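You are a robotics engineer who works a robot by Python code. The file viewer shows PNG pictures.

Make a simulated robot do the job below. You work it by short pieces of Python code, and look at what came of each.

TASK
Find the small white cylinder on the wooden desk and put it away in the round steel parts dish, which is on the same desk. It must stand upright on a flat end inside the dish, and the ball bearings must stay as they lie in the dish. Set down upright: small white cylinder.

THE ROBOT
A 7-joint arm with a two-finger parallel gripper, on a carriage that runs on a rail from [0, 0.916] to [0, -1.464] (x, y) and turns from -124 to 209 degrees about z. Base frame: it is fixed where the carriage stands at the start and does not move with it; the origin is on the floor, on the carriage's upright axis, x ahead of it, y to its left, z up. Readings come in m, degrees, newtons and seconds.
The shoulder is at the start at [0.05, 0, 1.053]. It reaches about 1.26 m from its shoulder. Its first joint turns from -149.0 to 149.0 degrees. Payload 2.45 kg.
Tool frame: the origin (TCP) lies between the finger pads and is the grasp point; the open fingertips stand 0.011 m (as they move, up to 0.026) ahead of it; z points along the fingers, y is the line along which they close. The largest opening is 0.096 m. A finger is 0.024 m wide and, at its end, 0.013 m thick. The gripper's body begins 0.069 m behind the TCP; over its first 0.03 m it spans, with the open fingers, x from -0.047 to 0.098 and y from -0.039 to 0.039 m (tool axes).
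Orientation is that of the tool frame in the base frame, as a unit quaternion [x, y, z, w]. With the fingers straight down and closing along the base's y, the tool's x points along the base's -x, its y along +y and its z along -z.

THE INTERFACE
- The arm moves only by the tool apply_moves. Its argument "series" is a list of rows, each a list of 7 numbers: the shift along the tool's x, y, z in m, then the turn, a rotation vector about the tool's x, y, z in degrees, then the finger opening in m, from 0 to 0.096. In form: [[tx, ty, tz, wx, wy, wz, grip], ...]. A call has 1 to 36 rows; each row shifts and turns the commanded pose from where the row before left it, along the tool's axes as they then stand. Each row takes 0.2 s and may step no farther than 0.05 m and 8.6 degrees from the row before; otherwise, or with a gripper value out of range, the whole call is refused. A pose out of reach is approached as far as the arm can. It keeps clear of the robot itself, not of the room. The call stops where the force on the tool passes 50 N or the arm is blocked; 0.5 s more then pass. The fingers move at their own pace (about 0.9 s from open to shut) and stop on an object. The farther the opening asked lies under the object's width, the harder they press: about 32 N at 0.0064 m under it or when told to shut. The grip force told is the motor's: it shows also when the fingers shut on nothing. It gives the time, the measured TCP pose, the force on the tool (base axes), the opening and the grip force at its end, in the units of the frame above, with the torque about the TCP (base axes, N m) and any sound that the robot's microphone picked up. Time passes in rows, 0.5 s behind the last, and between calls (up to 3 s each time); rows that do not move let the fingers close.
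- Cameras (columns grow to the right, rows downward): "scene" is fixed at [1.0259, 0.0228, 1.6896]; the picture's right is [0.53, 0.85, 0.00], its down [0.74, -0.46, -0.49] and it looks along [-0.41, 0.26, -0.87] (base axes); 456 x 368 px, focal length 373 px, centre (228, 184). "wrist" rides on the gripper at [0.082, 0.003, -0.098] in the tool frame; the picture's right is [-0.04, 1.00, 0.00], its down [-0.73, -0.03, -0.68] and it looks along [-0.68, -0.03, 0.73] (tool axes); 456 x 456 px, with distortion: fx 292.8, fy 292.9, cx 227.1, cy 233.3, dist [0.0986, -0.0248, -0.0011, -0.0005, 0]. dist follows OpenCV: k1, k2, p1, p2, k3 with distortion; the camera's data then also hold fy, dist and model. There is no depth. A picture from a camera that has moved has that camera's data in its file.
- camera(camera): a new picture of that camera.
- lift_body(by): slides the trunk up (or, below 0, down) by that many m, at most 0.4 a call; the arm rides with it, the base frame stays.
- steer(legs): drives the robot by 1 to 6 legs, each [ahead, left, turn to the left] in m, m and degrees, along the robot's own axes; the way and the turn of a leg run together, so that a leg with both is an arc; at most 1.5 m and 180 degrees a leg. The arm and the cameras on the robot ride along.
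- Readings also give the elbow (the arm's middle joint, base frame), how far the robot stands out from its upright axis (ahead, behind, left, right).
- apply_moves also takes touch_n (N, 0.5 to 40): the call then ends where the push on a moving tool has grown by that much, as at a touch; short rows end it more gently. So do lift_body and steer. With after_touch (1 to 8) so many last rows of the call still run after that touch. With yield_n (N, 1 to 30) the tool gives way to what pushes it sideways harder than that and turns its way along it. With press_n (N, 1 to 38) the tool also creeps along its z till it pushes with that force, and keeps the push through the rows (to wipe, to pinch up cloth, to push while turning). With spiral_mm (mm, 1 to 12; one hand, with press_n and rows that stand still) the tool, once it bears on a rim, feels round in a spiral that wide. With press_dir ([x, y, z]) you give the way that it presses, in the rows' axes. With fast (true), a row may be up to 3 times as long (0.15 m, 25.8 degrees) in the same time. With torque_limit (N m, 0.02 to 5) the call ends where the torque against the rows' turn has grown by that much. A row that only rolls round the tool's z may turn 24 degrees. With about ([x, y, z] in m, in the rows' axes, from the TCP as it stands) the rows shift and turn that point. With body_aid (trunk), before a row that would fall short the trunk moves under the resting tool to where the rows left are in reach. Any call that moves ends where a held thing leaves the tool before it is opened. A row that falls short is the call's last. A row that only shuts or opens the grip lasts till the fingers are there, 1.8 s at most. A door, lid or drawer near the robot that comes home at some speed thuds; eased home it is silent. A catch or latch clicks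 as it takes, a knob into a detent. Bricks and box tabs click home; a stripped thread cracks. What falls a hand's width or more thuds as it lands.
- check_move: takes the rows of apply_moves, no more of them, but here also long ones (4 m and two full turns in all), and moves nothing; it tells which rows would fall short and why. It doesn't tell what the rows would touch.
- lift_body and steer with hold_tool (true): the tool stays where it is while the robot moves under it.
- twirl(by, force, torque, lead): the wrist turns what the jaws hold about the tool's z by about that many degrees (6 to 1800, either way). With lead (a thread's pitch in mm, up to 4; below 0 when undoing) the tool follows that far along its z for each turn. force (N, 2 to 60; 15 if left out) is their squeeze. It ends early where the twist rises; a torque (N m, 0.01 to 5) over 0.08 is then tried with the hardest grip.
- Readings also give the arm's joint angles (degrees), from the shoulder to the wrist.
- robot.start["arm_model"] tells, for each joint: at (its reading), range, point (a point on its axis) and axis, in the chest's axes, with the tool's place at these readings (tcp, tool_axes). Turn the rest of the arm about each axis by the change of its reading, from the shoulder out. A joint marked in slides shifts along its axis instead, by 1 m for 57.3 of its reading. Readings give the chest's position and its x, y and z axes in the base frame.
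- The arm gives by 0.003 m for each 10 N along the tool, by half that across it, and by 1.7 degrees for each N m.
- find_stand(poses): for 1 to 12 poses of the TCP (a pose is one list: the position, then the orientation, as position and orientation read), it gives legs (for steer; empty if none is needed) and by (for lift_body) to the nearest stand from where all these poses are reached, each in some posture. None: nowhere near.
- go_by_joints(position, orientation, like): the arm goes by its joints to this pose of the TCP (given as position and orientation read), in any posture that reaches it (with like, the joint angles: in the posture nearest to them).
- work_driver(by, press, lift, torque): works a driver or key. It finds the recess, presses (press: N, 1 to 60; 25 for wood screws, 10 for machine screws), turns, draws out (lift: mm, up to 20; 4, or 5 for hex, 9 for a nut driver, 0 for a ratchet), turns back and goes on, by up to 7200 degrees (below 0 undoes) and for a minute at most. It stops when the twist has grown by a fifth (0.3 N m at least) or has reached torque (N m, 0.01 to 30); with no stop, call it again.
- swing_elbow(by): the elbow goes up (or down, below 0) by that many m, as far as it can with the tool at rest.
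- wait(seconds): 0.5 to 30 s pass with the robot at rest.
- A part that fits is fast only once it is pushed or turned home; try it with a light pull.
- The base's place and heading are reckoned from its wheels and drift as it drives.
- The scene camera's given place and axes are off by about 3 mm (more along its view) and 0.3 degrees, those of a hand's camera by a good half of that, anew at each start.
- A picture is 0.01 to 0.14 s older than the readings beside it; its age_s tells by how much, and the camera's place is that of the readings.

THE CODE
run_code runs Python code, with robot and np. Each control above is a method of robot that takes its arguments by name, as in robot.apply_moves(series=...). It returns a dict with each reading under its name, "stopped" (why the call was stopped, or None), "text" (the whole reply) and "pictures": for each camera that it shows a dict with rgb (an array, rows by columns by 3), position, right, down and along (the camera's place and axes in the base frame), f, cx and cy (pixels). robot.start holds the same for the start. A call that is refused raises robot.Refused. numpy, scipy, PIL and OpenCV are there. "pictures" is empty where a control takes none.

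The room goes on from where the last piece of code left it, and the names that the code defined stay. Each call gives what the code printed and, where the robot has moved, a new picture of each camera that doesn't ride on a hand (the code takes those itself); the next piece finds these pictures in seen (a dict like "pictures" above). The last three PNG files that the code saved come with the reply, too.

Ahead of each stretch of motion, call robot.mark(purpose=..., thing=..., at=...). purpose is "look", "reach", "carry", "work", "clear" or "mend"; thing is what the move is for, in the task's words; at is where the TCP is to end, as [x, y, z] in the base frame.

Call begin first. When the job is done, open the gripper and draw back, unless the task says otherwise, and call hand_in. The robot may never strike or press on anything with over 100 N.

Request:
begin()

```text
The code runs in /workdir/runs/start0.
t: 0.0
position: [0.6428, -0.1511, 0.9952]
orientation: [0.001, 1.0, 0.0, 0.0]
contact_force: [-0.1, 0.1, 0.3]
wrist_torque: [-0.02, -0.01, 0.01]
gripper_width: 0.0961
gripper_force: 0.1
joint angles: [14.3, 104.6, 5.1, 4.8, 0.0, -104.6, -14.3]
elbow: [0.5475, -0.1263, 1.185]
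trunk travel left (down, up): [-0.558, 0.152]
robot x, y, heading: [0.0, -0.0017, 0.0]
stands out: [0.689, 0.218, 1.126, 1.674]
chest position: [0.0, -0.0003, 1.0525]
chest axes: [[1.0, 0.0, 0.0], [0.0, 1.0, 0.0], [0.0, 0.0, 1.0]]
at 0 s; pictures: scene
```

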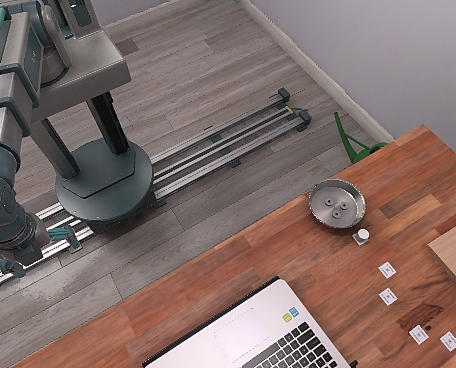

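```python
from PIL import Image
import cv2
print(robot.start.keys())
print(robot.start['text'])
print(robot.start['arm_model'])
s=robot.camera(camera='scene')['pictures']['scene']
print({k:v for k,v in s.items() if k!='rgb'})
w=robot.camera(camera='wrist')['pictures']['wrist']
print({k:v for k,v in w.items() if k!='rgb'})
Image.fromarray(s['rgb']).resize((1368,1104),Image.LANCZOS).save('s.png')
Image.fromarray(s['rgb']).crop((290,160,400,270)).resize((1100,1100),Image.BICUBIC).save('c.png')
Image.fromarray(w['rgb']).resize((912,912),Image.LANCZOS).save('w.png')
```

```text
dict_keys(['stopped', 'text', 't', 'position', 'orientation', 'contact_force', 'wrist_torque', 'gripper_width', 'gripper_force', 'joint angles', 'elbow', 'trunk travel left (down, up)', 'robot x, y, heading', 'stands out', 'chest position', 'chest axes', 'pictures', 'arm_model'])
t: 0.0
position: [0.6428, -0.1511, 0.9952]
orientation: [0.001, 1.0, 0.0, 0.0]
contact_force: [-0.1, 0.1, 0.3]
wrist_torque: [-0.02, -0.01, 0.01]
gripper_width: 0.0961
gripper_force: 0.1
joint angles: [14.3, 104.6, 5.1, 4.8, 0.0, -104.6, -14.3]
elbow: [0.5475, -0.1263, 1.185]
trunk travel left (down, up): [-0.558, 0.152]
robot x, y, heading: [0.0, -0.0017, 0.0]
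stands out: [0.689, 0.218, 1.126, 1.674]
chest position: [0.0, -0.0003, 1.0525]
chest axes: [[1.0, 0.0, 0.0], [0.0, 1.0, 0.0], [0.0, 0.0, 1.0]]
{'at': [14.35, 104.63, 5.06, 4.76, 0.0, -104.63, -14.34], 'range': [[-147.0, 147.0], [38.0, 138.0], [0.0, 17.0], [0.0, 17.0], [-164.0, 164.0], [-115.0, 115.0], [-172.0, 172.0]], 'point': [[0.05, 0.0, -0.13], [0.05, 0.0, 0.0], [0.4515, -0.1027, 0.1082], [0.5481, -0.1274, 0.1342], [0.5481, -0.1274, 0.1342], [0.6419, -0.1514, 0.1595], [0.6419, -0.1514, 0.0945]], 'axis': [[0.0, 0.0, -1.0], [-0.2478, -0.9688, 0.0], [0.9374, -0.2397, 0.2526], [0.9374, -0.2397, 0.2526], [0.9374, -0.2397, 0.2526], [-0.2478, -0.9688, 0.0001], [-0.0001, -0.0001, -1.0]], 'slides': [False, False, True, True, False, False, False], 'tcp': [0.6419, -0.1514, -0.0571], 'tool_axes': [[-1.0, 0.0001, 0.0001], [0.0001, 1.0, -0.0001], [-0.0001, -0.0001, -1.0]]}
{'position': array([1.0259, 0.0228, 1.6896]), 'right': array([0.5315, 0.8471, 0.    ]), 'down': array([ 0.7407, -0.4647, -0.4852]), 'along': array([-0.411 ,  0.2579, -0.8744]), 'f': 373.2, 'cx': 228.0, 'cy': 184.0, 'age_s': 0.093}
{'position': array([ 0.5607, -0.1467,  1.0941]), 'right': array([ 4.010e-02,  9.992e-01, -2.000e-04]), 'down': array([ 0.7327, -0.0293,  0.6798]), 'along': array([ 0.6793, -0.0274, -0.7333]), 'f': 292.8, 'cx': 227.1, 'cy': 233.3, 'fy': 292.9, 'dist': array([ 0.0986, -0.0248, -0.0011, -0.0005,  0.    ]), 'model': 'radial', 'age_s': 0.054}
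at 0 s; pictures: s.png, c.png, w.png
```

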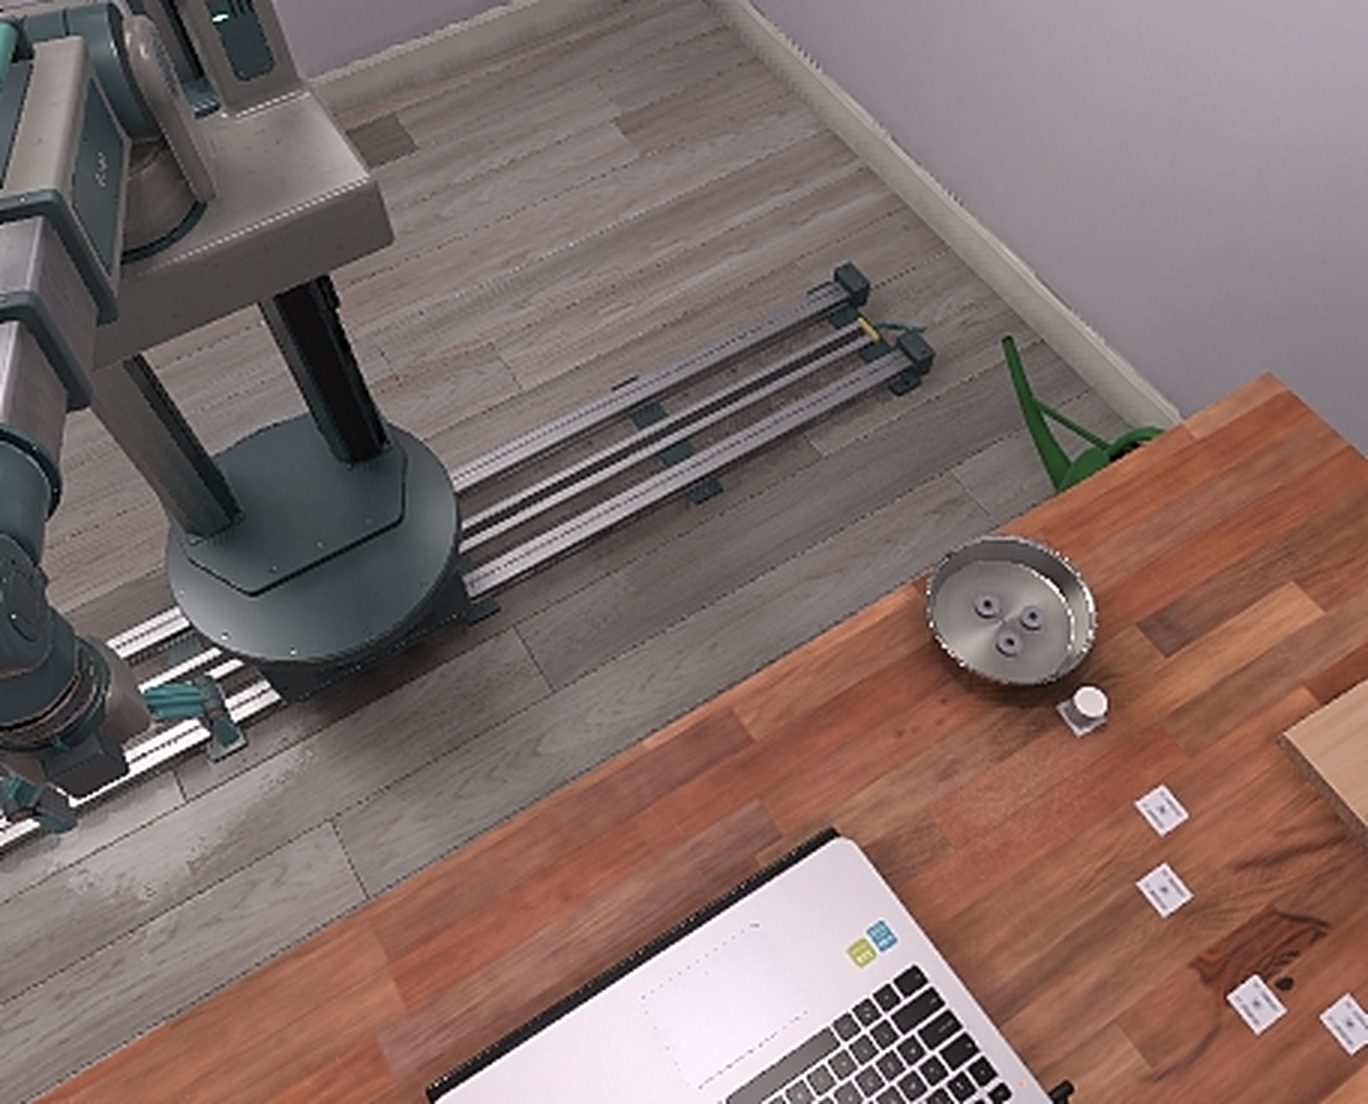

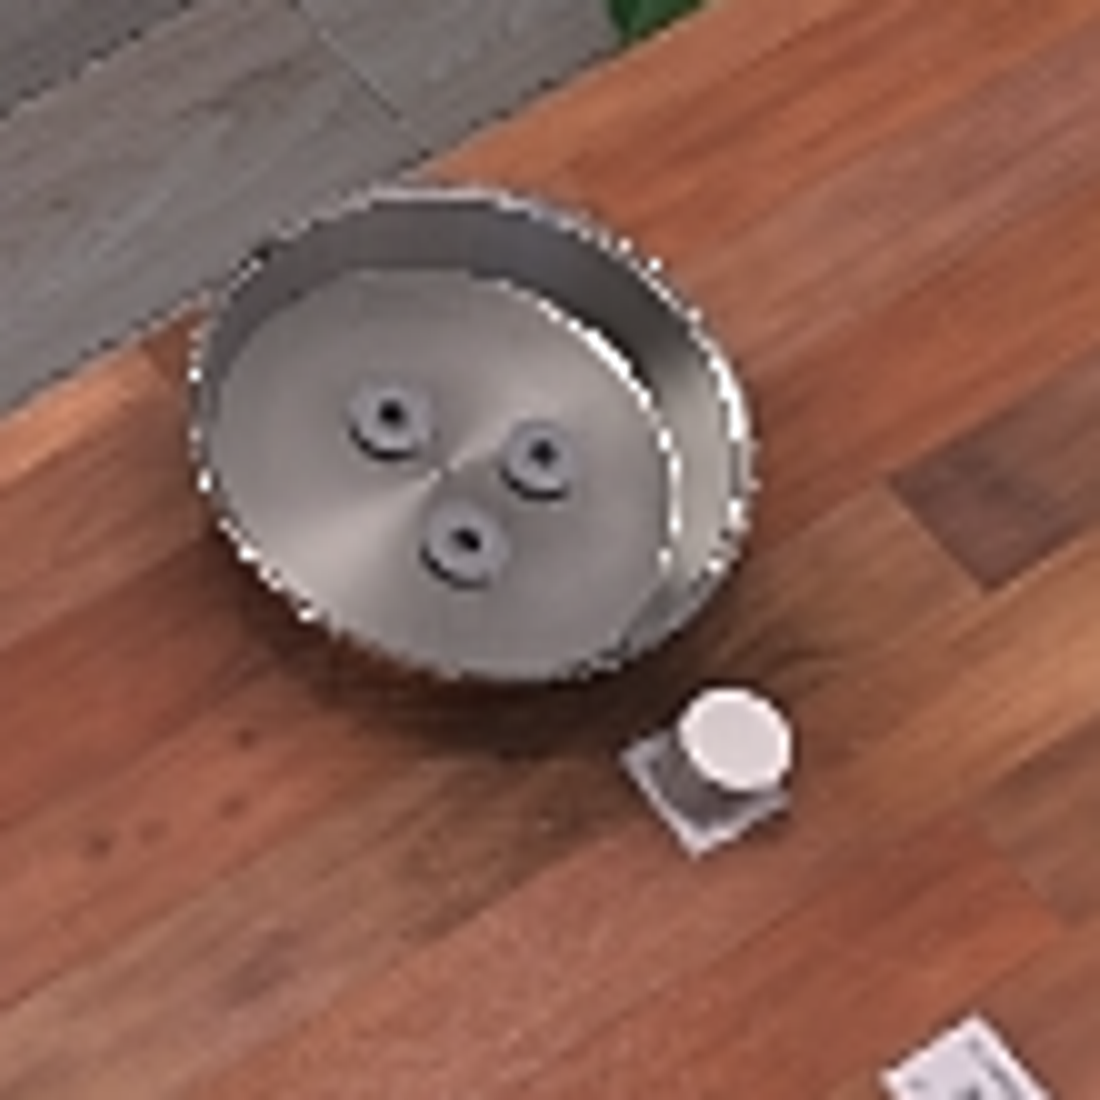

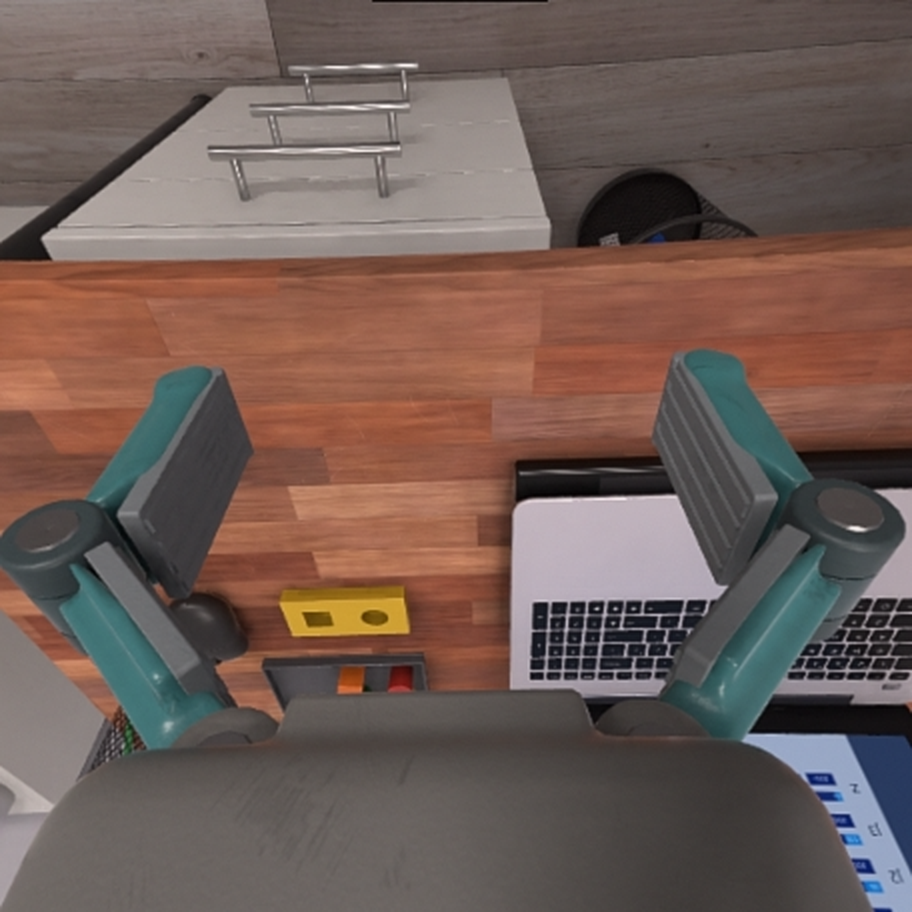

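```python
from scipy.spatial.transform import Rotation as Rot
def ray(p,u,v):
    if 'dist' in p:
        K=np.array([[p['f'],0,p['cx']],[0,p['fy'],p['cy']],[0,0,1]])
        x,y=cv2.undistortPoints(np.array([[[u,v]]],float),K,np.array(p['dist'],float))[0,0]
    else:
        x,y=(u-p['cx'])/p['f'],(v-p['cy'])/p['f']
    d=p['along']+x*p['right']+y*p['down']
    return d/np.linalg.norm(d)
def onz(p,u,v,z):
    d=ray(p,u,v); return p['position']+d*(z-p['position'][2])/d[2]
def proj(p,P):
    P=np.atleast_2d(P)-p['position']
    C=np.stack([P@p['right'],P@p['down'],P@p['along']],1)
    K=np.array([[p['f'],0,p['cx']],[0,p.get('fy',p['f']),p['cy']],[0,0,1]])
    return cv2.projectPoints(C,np.zeros(3),np.zeros(3),K,np.array(p.get('dist',np.zeros(5)),float))[0][:,0]
s0,w0=s,w
for z in [0.7,0.72,0.74,0.76,0.78,0.8]:
    print(z,[onz(s,u/3,v/3,z)[:2].round(3) for u,v in [(1268,373),(640,745),(62,1100)]],[onz(w,u/2,v/2,z)[:2].round(3) for u,v in [(0,262),(550,249),(912,230)]])
for z in [0.72,0.75,0.78]:
    print(z,'cyl top',onz(s,363.5,234,z+0.03),'card',onz(s,360.5,238,z),'dish',onz(s,334,207.5,z))
```

```text
0.7 [array([0.713, 0.984]), array([0.712, 0.172]), array([ 0.72 , -0.369])] [array([ 0.728, -0.456]), array([ 0.728, -0.089]), array([0.731, 0.14 ])]
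0.72 [array([0.719, 0.965]), array([0.718, 0.169]), array([ 0.726, -0.361])] [array([ 0.72, -0.44]), array([ 0.72 , -0.092]), array([0.723, 0.126])]
0.74 [array([0.725, 0.945]), array([0.724, 0.166]), array([ 0.732, -0.353])] [array([ 0.711, -0.425]), array([ 0.711, -0.095]), array([0.714, 0.111])]
0.76 [array([0.732, 0.926]), array([0.731, 0.163]), array([ 0.739, -0.345])] [array([ 0.703, -0.409]), array([ 0.703, -0.098]), array([0.705, 0.097])]
0.78 [array([0.738, 0.906]), array([0.737, 0.16 ]), array([ 0.745, -0.337])] [array([ 0.694, -0.393]), array([ 0.694, -0.101]), array([0.697, 0.082])]
0.8 [array([0.744, 0.887]), array([0.743, 0.157]), array([ 0.751, -0.329])] [array([ 0.686, -0.378]), array([ 0.686, -0.103]), array([0.688, 0.068])]
0.72 cyl top [0.90708667 0.52610718 0.75      ] card [0.90773155 0.52721548 0.72      ] dish [0.7972585  0.52556148 0.72      ]
0.75 cyl top [0.9108802  0.51003735 0.78      ] card [0.91138775 0.51160856 0.75      ] dish [0.8043328  0.51000574 0.75      ]
0.78 cyl top [0.91467373 0.49396752 0.81      ] card [0.91504395 0.49600165 0.78      ] dish [0.8114071 0.49445   0.78     ]
at 0 s; pictures: none, as the robot has not moved
```

```python
ims=[robot.camera(camera='scene')['pictures']['scene']['rgb'].astype(float) for i in range(6)]
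s0=dict(s); s0['rgb']=np.mean(ims,0).astype(np.uint8)
def topview(p,z,c,half=0.13,n=1040):
    # rows: +x down ; cols: +y right
    g=np.linspace(-half,half,n)
    X,Y=np.meshgrid(c[0]+g,c[1]+g,indexing='ij')
    uv=proj(p,np.stack([X.ravel(),Y.ravel(),np.full(X.size,z)],1)).reshape(n,n,2).astype(np.float32)-0.5
    im=cv2.remap(p['rgb'],uv[...,0],uv[...,1],cv2.INTER_CUBIC)
    for k in np.arange(np.ceil((c[0]-half)/0.02),(c[0]+half)/0.02):
        r=int((k*0.02-c[0]+half)/(2*half)*(n-1)); cv2.line(im,(0,r),(n,r),(0,255,255),1); cv2.putText(im,'%.2f'%(k*0.02),(2,r-2),0,0.5,(255,255,0),1)
    for k in np.arange(np.ceil((c[1]-half)/0.02),(c[1]+half)/0.02):
        r=int((k*0.02-c[1]+half)/(2*half)*(n-1)); cv2.line(im,(r,0),(r,n),(0,255,255),1); cv2.putText(im,'%.2f'%(k*0.02),(r+2,14),0,0.5,(255,255,0),1)
    return im
Image.fromarray(topview(s0,0.718,(0.84,0.53))).save('t0.png')
Image.fromarray(topview(s0,0.745,(0.84,0.53))).save('t1.png')
Image.fromarray(s0['rgb']).crop((330,110,456,368)).resize((630,1290),Image.BICUBIC).save('c.png')
for u,v in [(329.1,201.4), (344.3,205.4), (336.6,214.2)]: print(onz(s,u,v,0.725))
q0=[0,1,0,0]
def qyaw(a): return (Rot.from_euler('z',a,degrees=True)*Rot.from_quat(q0)).as_quat()
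for a in [0,30,60,90,-45,-90]:
    print(a,robot.find_stand(poses=[[0.907,0.529,0.735,*qyaw(a)],[0.907,0.529,0.85,*qyaw(a)],[0.78,0.50,0.735,*qyaw(a)]])['text'])
```

```text
[0.77590346 0.52359863 0.725     ]
[0.80897626 0.5522737  0.725     ]
[0.81855443 0.5156231  0.725     ]
0 legs: [[0.0001, 0.3749, 0.0]]
by: 0.0
30 legs: [[0.0001, 0.3749, 0.0]]
by: 0.0
60 legs: [[0.0001, 0.3749, 0.0]]
by: 0.0
90 legs: [[0.0001, 0.3749, 0.0]]
by: 0.0
-45 legs: [[0.0001, 0.3749, 0.0]]
by: 0.0
-90 legs: [[0.0001, 0.3749, 0.0]]
by: 0.0
at 0 s; pictures: scene, t0.png, t1.png, c.png
```

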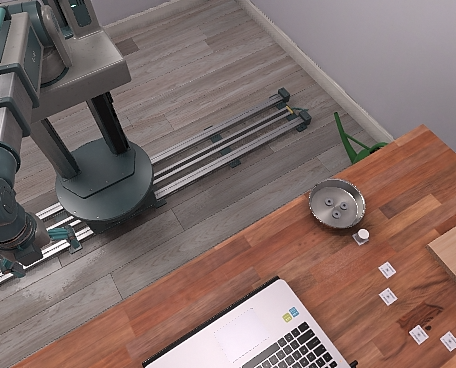

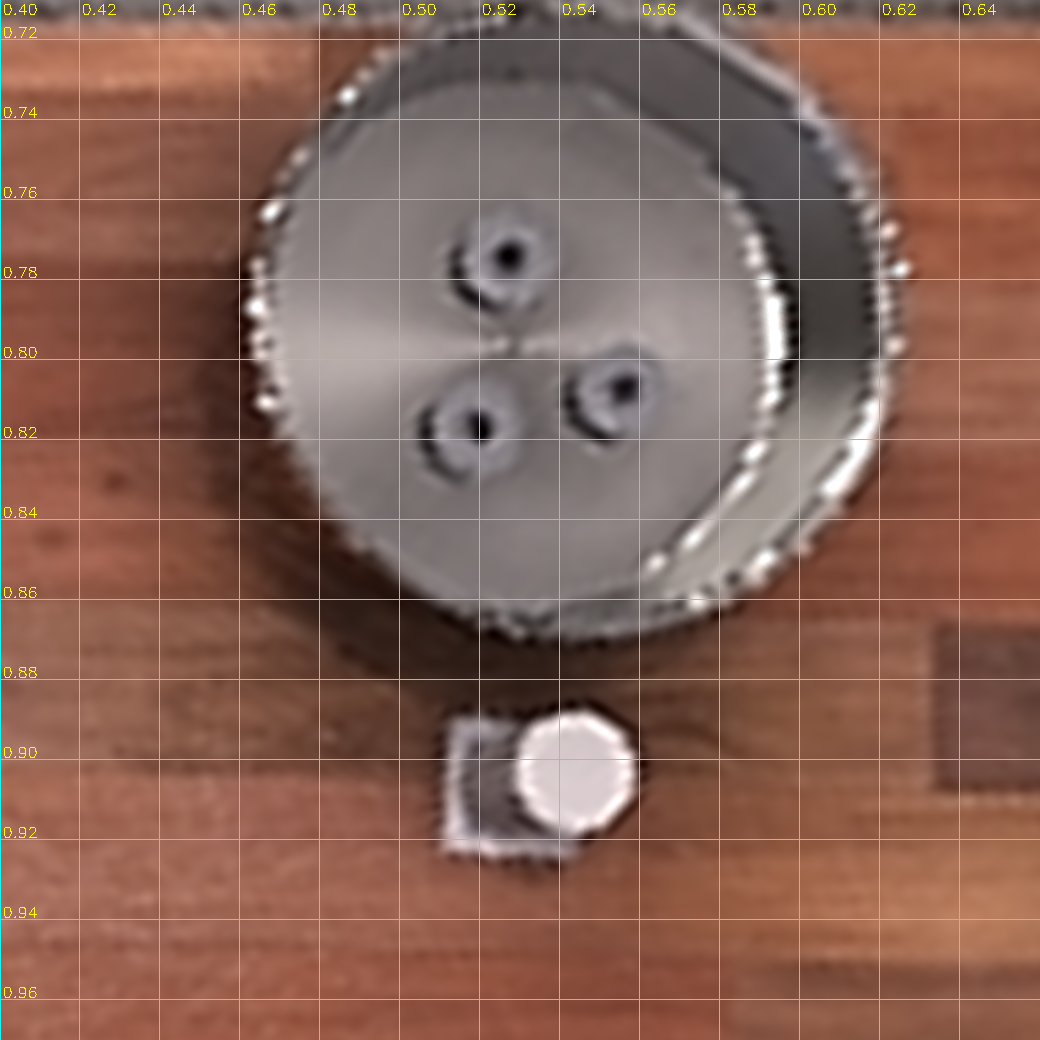

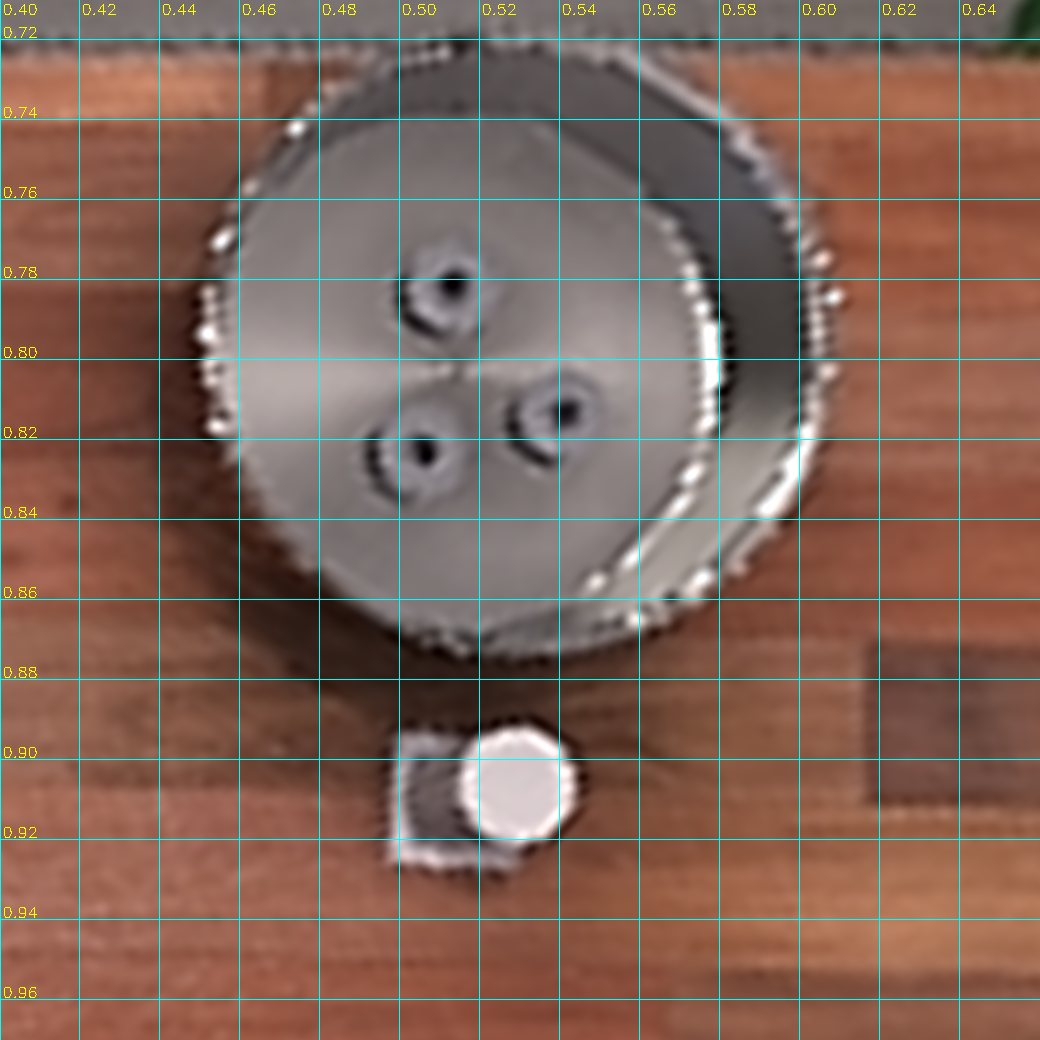

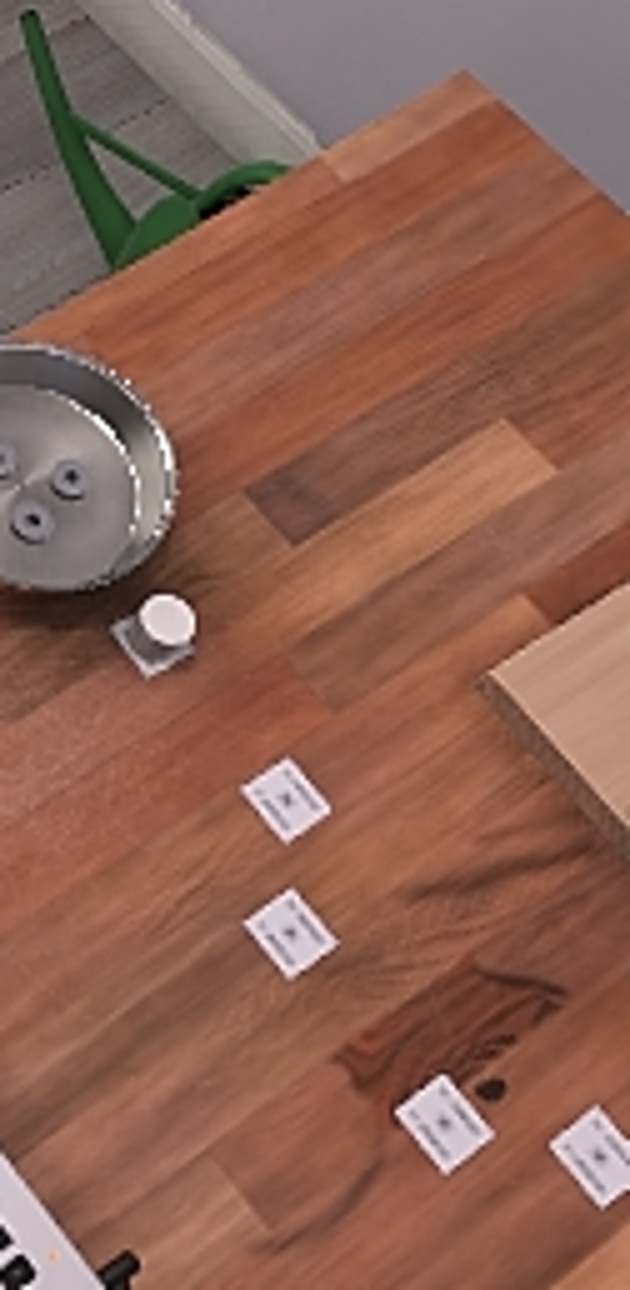

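```python
R0=Rot.from_quat(q0)
def Ryaw(a): return Rot.from_euler('z',a,degrees=True)*R0
last=robot.start
def rows_for(poses,start=None):
    st=start or last
    p=np.array(st['position'],float); R=Rot.from_quat(st['orientation'])
    rows=[]
    for P,Q,g in poses:
        rows.append([*R.inv().apply(np.array(P)-p),*(R.inv()*Q).as_rotvec(degrees=True),float(g)])
        p,R=np.array(P,float),Q
    return [[float(x) for x in r] for r in rows]
from math import comb
def path(ctrl,Q,g0,g1,n,tr=(0,1)):
    p=np.array(last['position'],float); R=Rot.from_quat(last['orientation'])
    C=[p]+[np.array(c,float) for c in ctrl]; m=len(C)-1
    rv=(R.inv()*Q).as_rotvec(); out=[]
    for i in range(1,n+1):
        t=i/n; e=t*t*(3-2*t)
        P=sum(comb(m,k)*e**k*(1-e)**(m-k)*C[k] for k in range(m+1))
        tt=np.clip((t-tr[0])/(tr[1]-tr[0]),0,1); ee=tt*tt*(3-2*tt)
        out.append((P,R*Rot.from_rotvec(rv*ee),g0+(g1-g0)*e))
    return out
r=robot.check_move(series=rows_for([((0.77,0.5,0.87),R0,0.096),((0.907,0.529,0.80),R0,0.06),((0.907,0.529,0.735),R0,0.06),((0.907,0.529,0.80),R0,0.06),((0.772,0.561,0.80),Ryaw(-53),0.06),((0.772,0.561,0.735),Ryaw(-53),0.06),((0.79,0.487,0.735),Ryaw(80),0.06)]))
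print(r['text'])
```

```text
every row is in reach
at 0 s; pictures: scene
```

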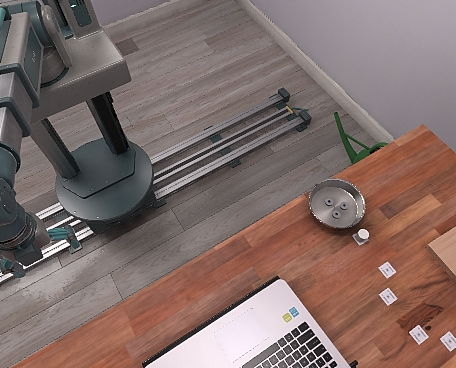

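```python
V=(0.785,0.495,0.865)
rows=rows_for(path([(0.67,0.30,0.95),V],R0,0.096,0.085,22))
print(max(np.linalg.norm(r[:3]) for r in rows))
robot.mark(purpose='reach',thing='small white cylinder',at=[0.907,0.529,0.74])
last=robot.apply_moves(series=rows); print(last['text'])
w1=robot.camera(camera='wrist')['pictures']['wrist']
Image.fromarray(w1['rgb']).resize((1368,1368),Image.BICUBIC).save('w.png')
```

```text
0.04843037634669772
t: 4.8
position: [0.7824, 0.4956, 0.8648]
orientation: [-0.002, 1.0, 0.001, 0.0]
contact_force: [0.4, -0.1, -0.1]
wrist_torque: [-0.01, -0.02, -0.01]
gripper_width: 0.0868
gripper_force: 0.1
joint angles: [-34.1, 91.8, 12.3, 12.1, 0.1, -91.8, 33.7]
elbow: [0.6996, 0.4395, 1.0777]
joints allow a turn about the tool's z of: [130.0, -200.0]
trunk travel left (down, up): [-0.558, 0.152]
robot x, y, heading: [0.0, -0.0017, 0.0]
stands out: [0.834, 0.218, 1.126, 1.674]
chest position: [0.0, -0.0003, 1.0525]
chest axes: [[1.0, 0.0, 0.0], [0.0, 1.0, 0.0], [0.0, 0.0, 1.0]]
at 5 s; pictures: scene, w.png
```

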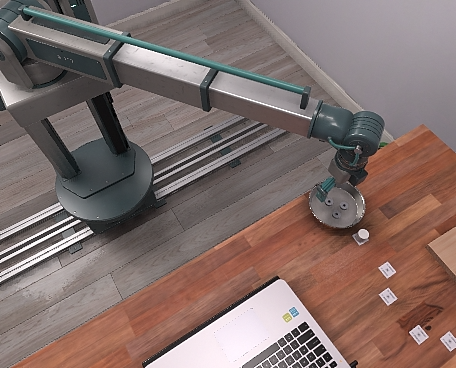

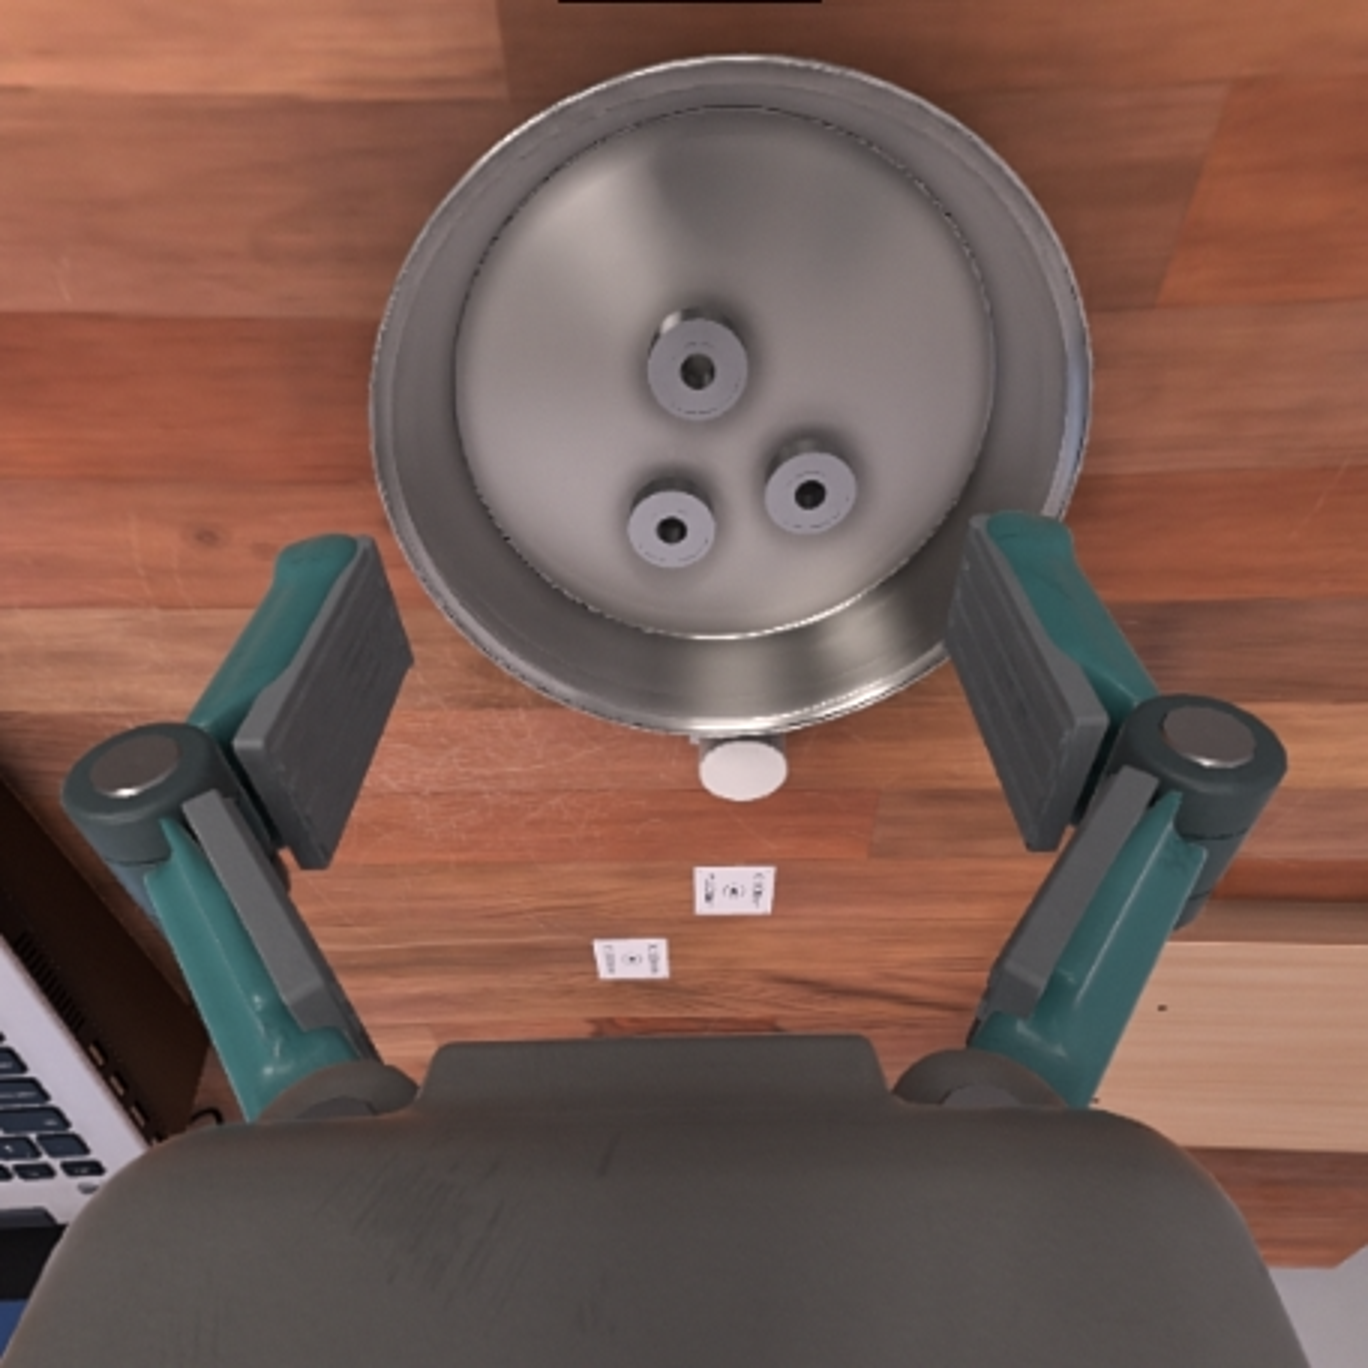

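```python
def tri(obs):
    A=np.zeros((3,3));b=np.zeros(3);L=[]
    for p,u,v in obs:
        d=ray(p,u,v);M=np.eye(3)-np.outer(d,d);A+=M;b+=M@p['position'];L.append((M,p['position']))
    X=np.linalg.solve(A,b)
    return X.round(4),[round(float(np.linalg.norm(M@(X-o))),4) for M,o in L]
for n,a,b in [('A',(329.1,201.4),(697,370)),('B',(344.3,205.4),(810,492)),('C',(336.6,214.2),(671,529)),('cyl',(363.5,234),(743,770)),('card1',(1161.5/3,810/3),(734,890)),('card2',(1164/3,889.5/3),(631.5,959))]:
    print(n,tri([(s0,*a),(w1,b[0]/3,b[1]/3)]))
def circ(P):
    P=np.array(P)[:,:2];A=np.c_[2*P,np.ones(len(P))];x=np.linalg.lstsq(A,(P**2).sum(1),rcond=None)[0];r=np.sqrt(x[2]+x[0]**2+x[1]**2)
    return x[:2].round(4),round(r,4),round(np.std(np.linalg.norm(P-x[:2],axis=1)),5)
rim=[(740,54),(370,400),(1092,380),(730,736),(500,145),(1000,155),(450,620),(550,697),(900,690)]
flo=[(740,106),(456,370),(995,360),(730,638),(530,195),(930,195),(510,545),(850,603),(590,608)]
for z in [0.74,0.745,0.75,0.755]: print('rim',z,circ([onz(w1,u/3,v/3,z) for u,v in rim]),circ([onz(s0,290+u/10,160+v/10,z) for u,v in [(420,183),(192,380),(203,482),(307,613),(520,685),(680,618),(756,470),(655,262),(255,258)]]))
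for z in [0.715,0.72,0.725]: print('floor',z,circ([onz(w1,u/3,v/3,z) for u,v in flo]))
Image.fromarray(topview(w1,0.72,(0.84,0.53))).save('t0.png')
Image.fromarray(topview(w1,0.747,(0.84,0.53))).save('t1.png')
```

```text
A (array([0.7856, 0.5014, 0.7653]), [0.0014, 0.0014])
B (array([0.8174, 0.5293, 0.7645]), [0.0013, 0.0013])
C (array([0.8265, 0.4938, 0.765 ]), [0.0014, 0.0014])
cyl (array([0.9098, 0.5128, 0.7734]), [0.0008, 0.0008])
card1 (array([1.0126, 0.5117, 0.7465]), [0.0008, 0.0008])
card2 (array([1.0625, 0.4655, 0.7476]), [0.0012, 0.0012])
rim 0.74 (array([0.8303, 0.508 ]), np.float64(0.097), np.float64(0.0002)) (array([0.7944, 0.5331]), np.float64(0.0789), np.float64(0.00106))
rim 0.745 (array([0.8275, 0.5078]), np.float64(0.0948), np.float64(0.00019)) (array([0.7956, 0.5305]), np.float64(0.0784), np.float64(0.00105))
rim 0.75 (array([0.8246, 0.5076]), np.float64(0.0926), np.float64(0.00019)) (array([0.7968, 0.5278]), np.float64(0.078), np.float64(0.00105))
rim 0.755 (array([0.8218, 0.5074]), np.float64(0.0905), np.float64(0.00018)) (array([0.7981, 0.5251]), np.float64(0.0776), np.float64(0.00104))
floor 0.715 (array([0.8242, 0.5075]), np.float64(0.0782), np.float64(0.00031))
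floor 0.72 (array([0.8218, 0.5073]), np.float64(0.0766), np.float64(0.00031))
floor 0.725 (array([0.8193, 0.5072]), np.float64(0.075), np.float64(0.0003))
at 5 s; pictures: t0.png, t1.png
```

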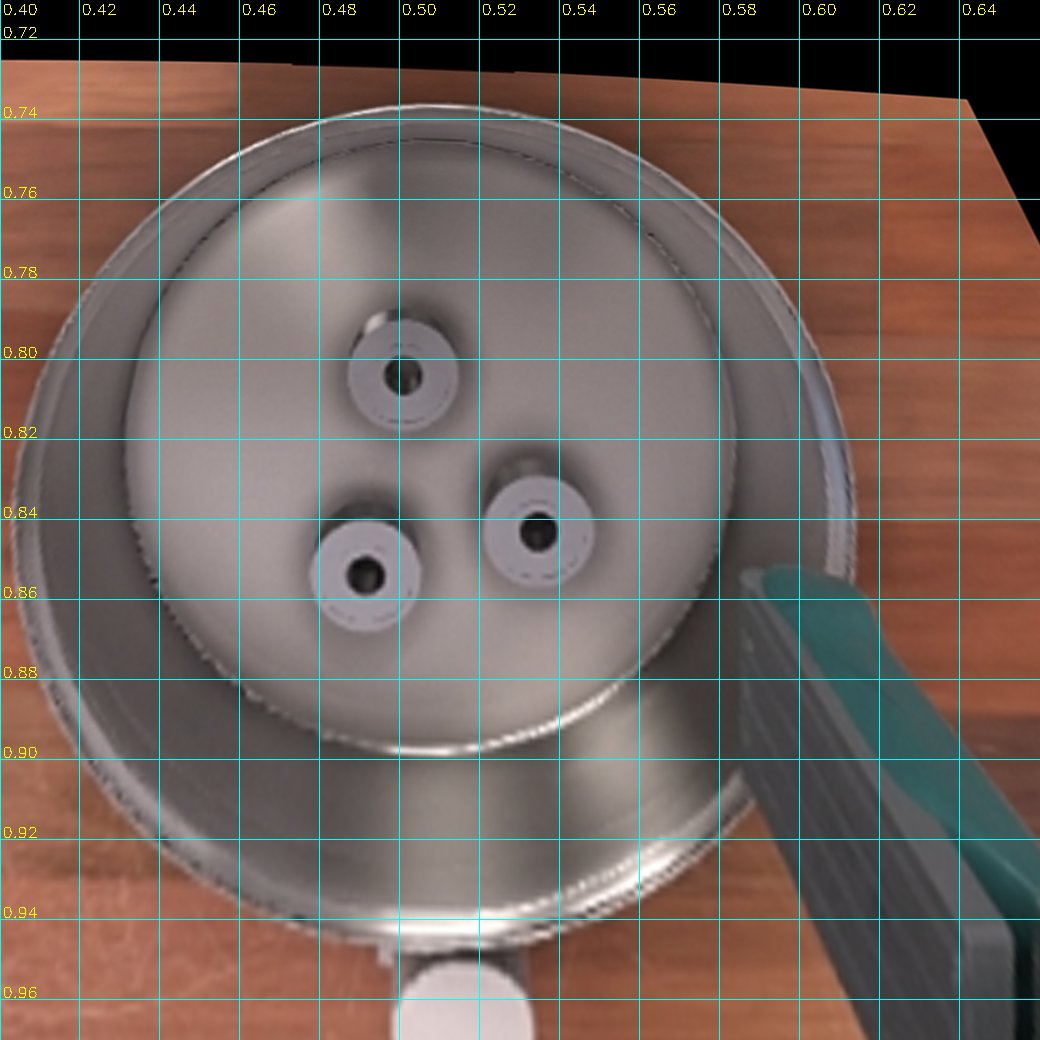

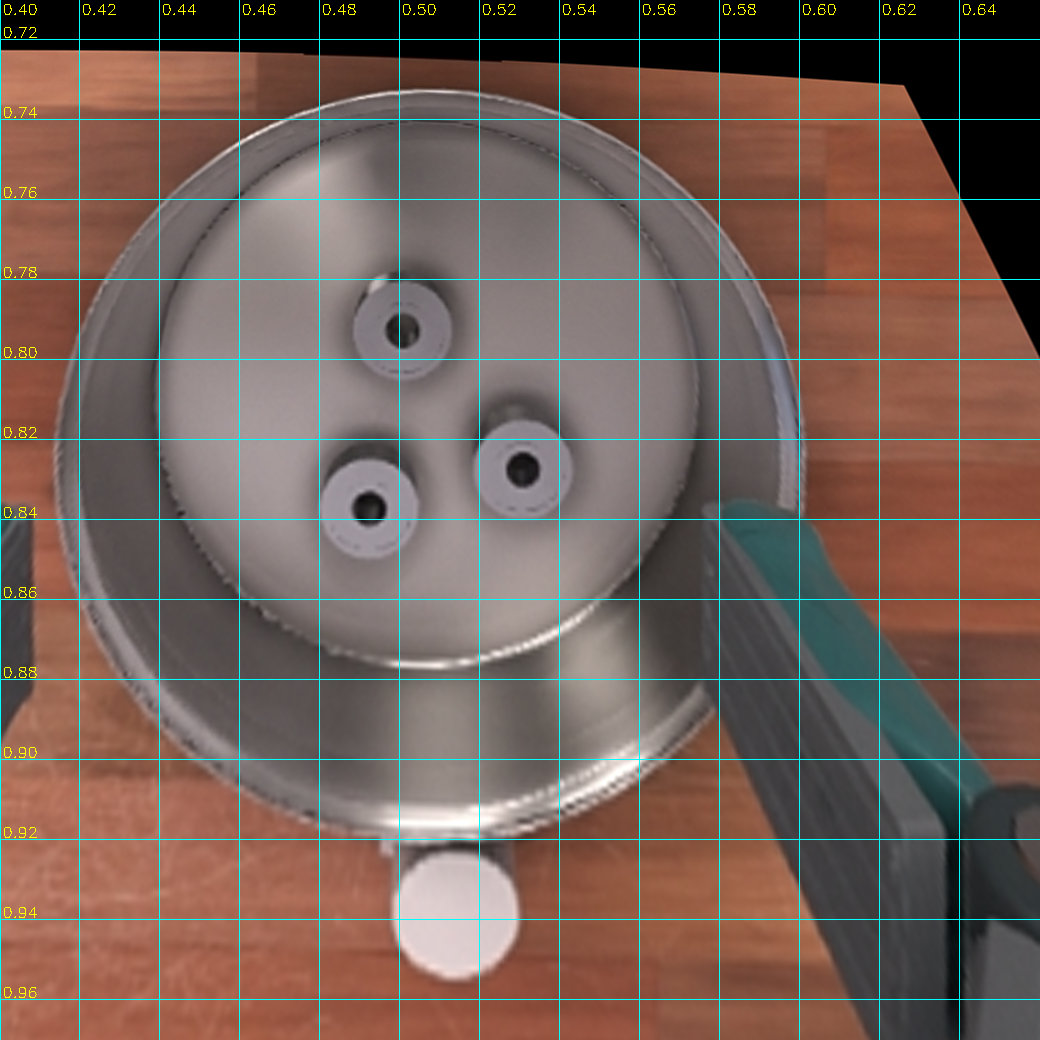

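```python
for z in [0.785,0.79]: print('rim',z,circ([onz(w1,u/3,v/3,z) for u,v in rim]))
for z in [0.755,0.758,0.76]: print('floor',z,circ([onz(w1,u/3,v/3,z) for u,v in flo]))
robot.mark(purpose='reach',thing='small white cylinder',at=[0.910,0.513,0.781])
last=robot.apply_moves(series=rows_for(path([(0.90,0.512,0.86),(0.910,0.513,0.822)],R0,0.085,0.052,8))); print(last['text'])
w2=robot.camera(camera='wrist')['pictures']['wrist']
Image.fromarray(w2['rgb']).resize((1368,1368),Image.BICUBIC).save('w.png')
```

```text
rim 0.785 (array([0.8047, 0.5063]), np.float64(0.0774), np.float64(0.00016))
rim 0.79 (array([0.8018, 0.5061]), np.float64(0.0753), np.float64(0.00015))
floor 0.755 (array([0.8047, 0.5062]), np.float64(0.0656), np.float64(0.00026))
floor 0.758 (array([0.8032, 0.5061]), np.float64(0.0647), np.float64(0.00026))
floor 0.76 (array([0.8023, 0.506 ]), np.float64(0.064), np.float64(0.00026))
t: 6.9
position: [0.9101, 0.5123, 0.8231]
orientation: [-0.001, 1.0, -0.002, 0.001]
contact_force: [0.9, -0.3, -0.3]
wrist_torque: [-0.04, 0.01, 0.0]
gripper_width: 0.0535
gripper_force: 0.0
joint angles: [-30.9, 89.3, 15.6, 15.4, -0.2, -89.3, 30.8]
elbow: [0.8232, 0.4612, 1.0425]
joints allow a turn about the tool's z of: [140.0, -200.0]
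trunk travel left (down, up): [-0.558, 0.152]
robot x, y, heading: [0.0, -0.0017, 0.0]
stands out: [0.96, 0.219, 1.126, 1.674]
chest position: [0.0, -0.0003, 1.0525]
chest axes: [[1.0, 0.0, 0.0], [0.0, 1.0, 0.0], [0.0, 0.0, 1.0]]
at 7 s; pictures: scene, w.png
```

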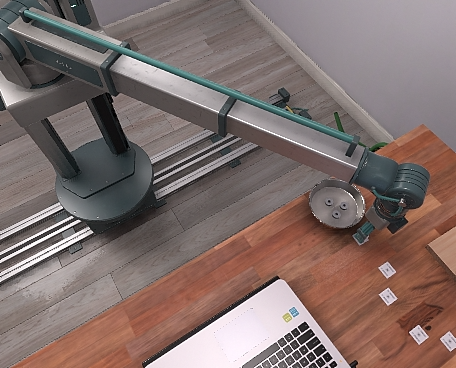

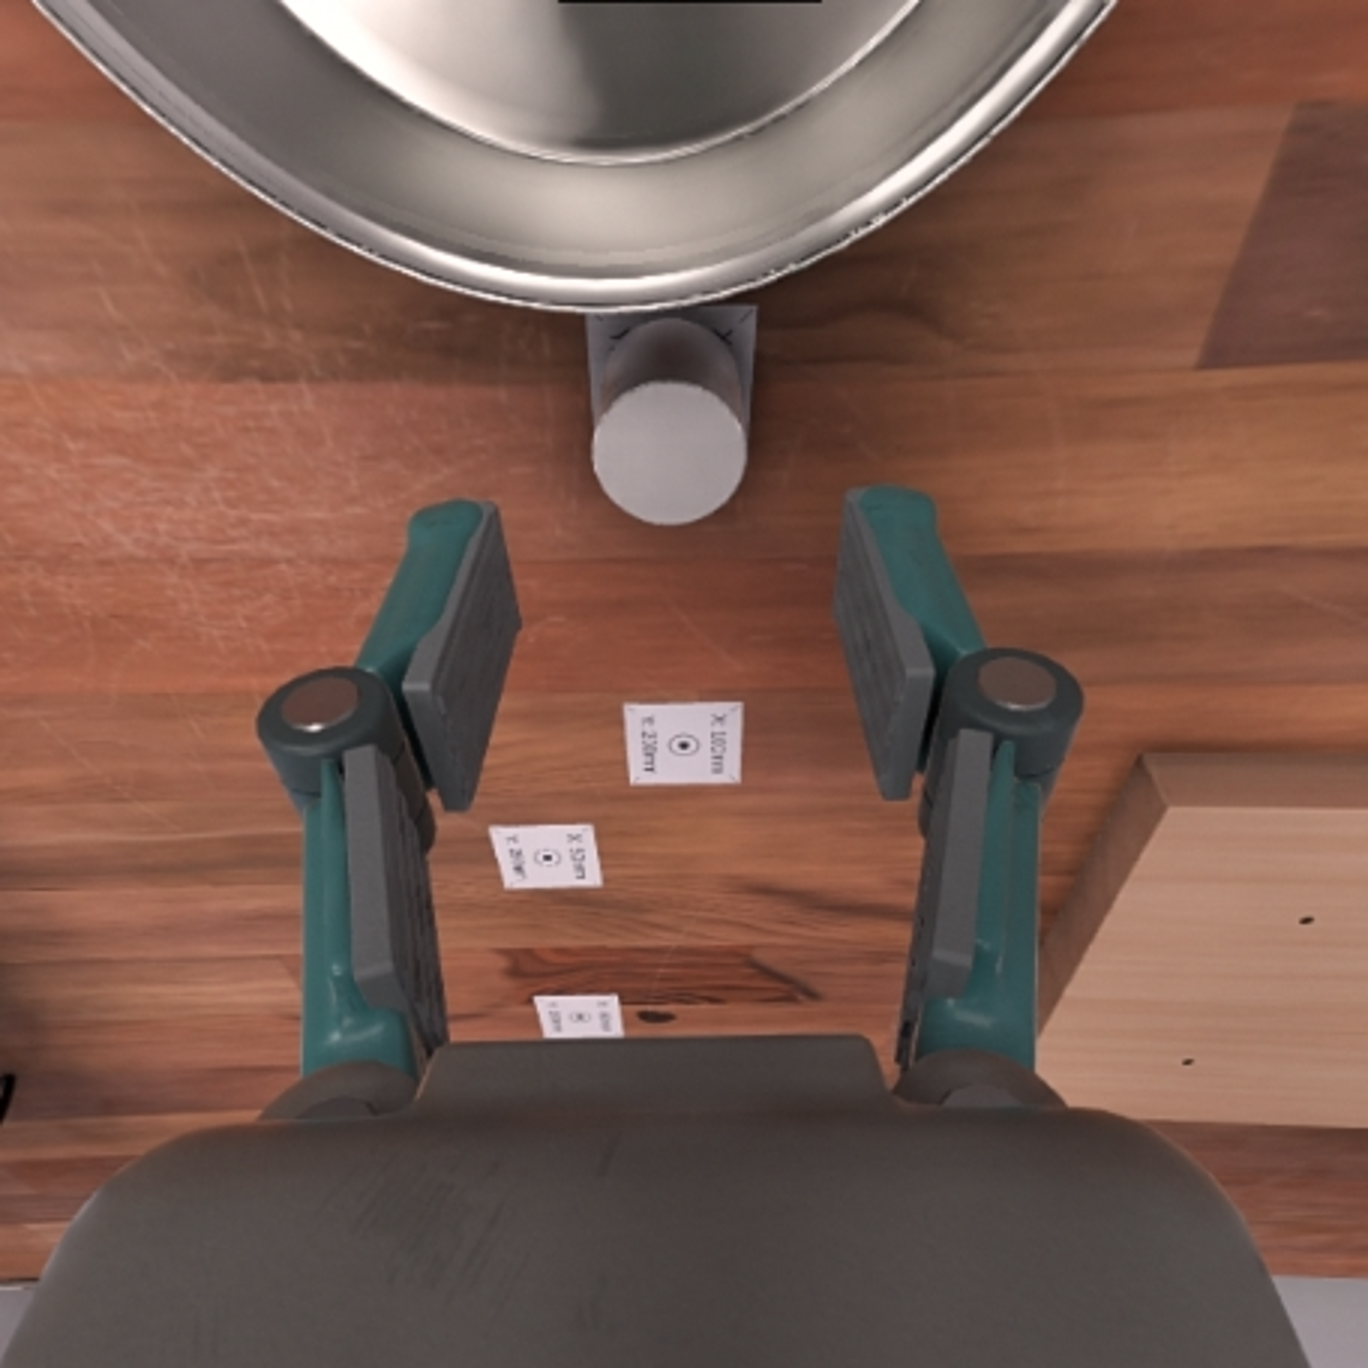

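```python
for n,a,b in [('cyl',(669.5,452),(743,770)),('card1',(684,745),(734,890)),('card2',(547,857),(631.5,959))]:
    print(n,tri([(w2,a[0]/3,a[1]/3),(w1,b[0]/3,b[1]/3)]), tri([(w2,a[0]/3-.5,a[1]/3-.5),(w1,b[0]/3-.5,b[1]/3-.5)]))
top=[(669,381),(593,455),(747,450),(670,525)]
for z in [0.772,0.775,0.778]: print(z,circ([onz(w2,u/3,v/3,z) for u,v in top]))
for z in [0.745,0.748,0.751]: print('base near',z,onz(w2,670/3,317/3,z))
rim2=[(35,0),(200,157),(400,272),(610,313),(800,270),(960,165),(1115,0)]
fl2=[(285,0),(400,100),(600,163),(760,125),(915,0)]
for z in [0.785,0.79]: print('rim',z,circ([onz(w2,u/3,v/3,z) for u,v in rim2]))
for z in [0.755,0.76]: print('floor',z,circ([onz(w2,u/3,v/3,z) for u,v in fl2]))
# finger tips: intersect rays with the pad planes
Rt=Rot.from_quat(last['orientation']);pt=np.array(last['position'])
o=Rt.inv().apply(w2['position']-pt)
for (u,v),sg in [((497,505),-1),((521,625),-1),((846,492),1),((834,610),1),((435,688),-1),((470,808),-1),((906,675),1),((884,798),1)]:
    d=Rt.inv().apply(ray(w2,u/3,v/3)); print((o+d*(sg*0.0535/2-o[1])/d[1]).round(4))
```

```text
cyl (array([0.9014, 0.5123, 0.7805]), [0.0007, 0.0007]) (array([0.9015, 0.5119, 0.7797]), [0.0007, 0.0007])
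card1 (array([1.003 , 0.5112, 0.7525]), [0.0006, 0.0006]) (array([1.0037, 0.5107, 0.7512]), [0.0007, 0.0007])
card2 (array([1.0535, 0.466 , 0.7516]), [0.0009, 0.0009]) (array([1.0546, 0.4652, 0.7502]), [0.0009, 0.0009])
0.772 (array([0.9067, 0.5127]), np.float64(0.0142), np.float64(1e-05))
0.775 (array([0.9051, 0.5128]), np.float64(0.0139), np.float64(1e-05))
0.778 (array([0.9035, 0.5129]), np.float64(0.0136), np.float64(1e-05))
base near 0.745 [0.89176369 0.51307847 0.745     ]
base near 0.748 [0.89069082 0.51316193 0.748     ]
base near 0.751 [0.88961795 0.5132454  0.751     ]
rim 0.785 (array([0.7999, 0.5061]), np.float64(0.0768), np.float64(0.00015))
rim 0.79 (array([0.801 , 0.5065]), np.float64(0.074), np.float64(0.00015))
floor 0.755 (array([0.801 , 0.5065]), np.float64(0.0636), np.float64(0.00023))
floor 0.76 (array([0.8018, 0.5069]), np.float64(0.0617), np.float64(0.00022))
[ 0.009  -0.0268  0.0267]
[-0.0145 -0.0268  0.0258]
[0.016  0.0268 0.0147]
[-0.0049  0.0268  0.0146]
[ 0.0115 -0.0268 -0.0199]
[-0.0098 -0.0268 -0.0206]
[ 0.0194  0.0268 -0.0291]
[-0.0003  0.0268 -0.029 ]
at 7 s; pictures: none, as the robot has not moved
```

```python
G=(0.903,0.5115,0.784)
robot.mark(purpose='reach',thing='small white cylinder',at=list(G))
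ps=path([(0.903,0.5115,0.81),G],R0,0.052,0.044,5)
ps+=[(np.array(G),R0,0.021)]
last=robot.apply_moves(series=rows_for(ps)); print(last['text'])
w3=robot.camera(camera='wrist')['pictures']['wrist']; grasp=last
Image.fromarray(w3['rgb']).resize((1368,1368),Image.BICUBIC).save('w.png')
```

```text
t: 9.3
position: [0.9034, 0.5137, 0.7826]
orientation: [0.002, 1.0, 0.001, -0.002]
contact_force: [-0.8, -0.2, -0.4]
wrist_torque: [0.02, -0.01, 0.0]
gripper_width: 0.0272
gripper_force: 25.3
joint angles: [-31.0, 87.0, 15.5, 15.3, 0.1, -87.2, 31.3]
elbow: [0.8201, 0.4614, 1.0031]
joints allow a turn about the tool's z of: [140.0, -200.0]
trunk travel left (down, up): [-0.558, 0.152]
robot x, y, heading: [0.0, -0.0017, 0.0]
stands out: [0.956, 0.219, 1.126, 1.674]
chest position: [0.0, -0.0003, 1.0525]
chest axes: [[1.0, 0.0, 0.0], [0.0, 1.0, 0.0], [0.0, 0.0, 1.0]]
at 9 s; pictures: scene, w.png
```

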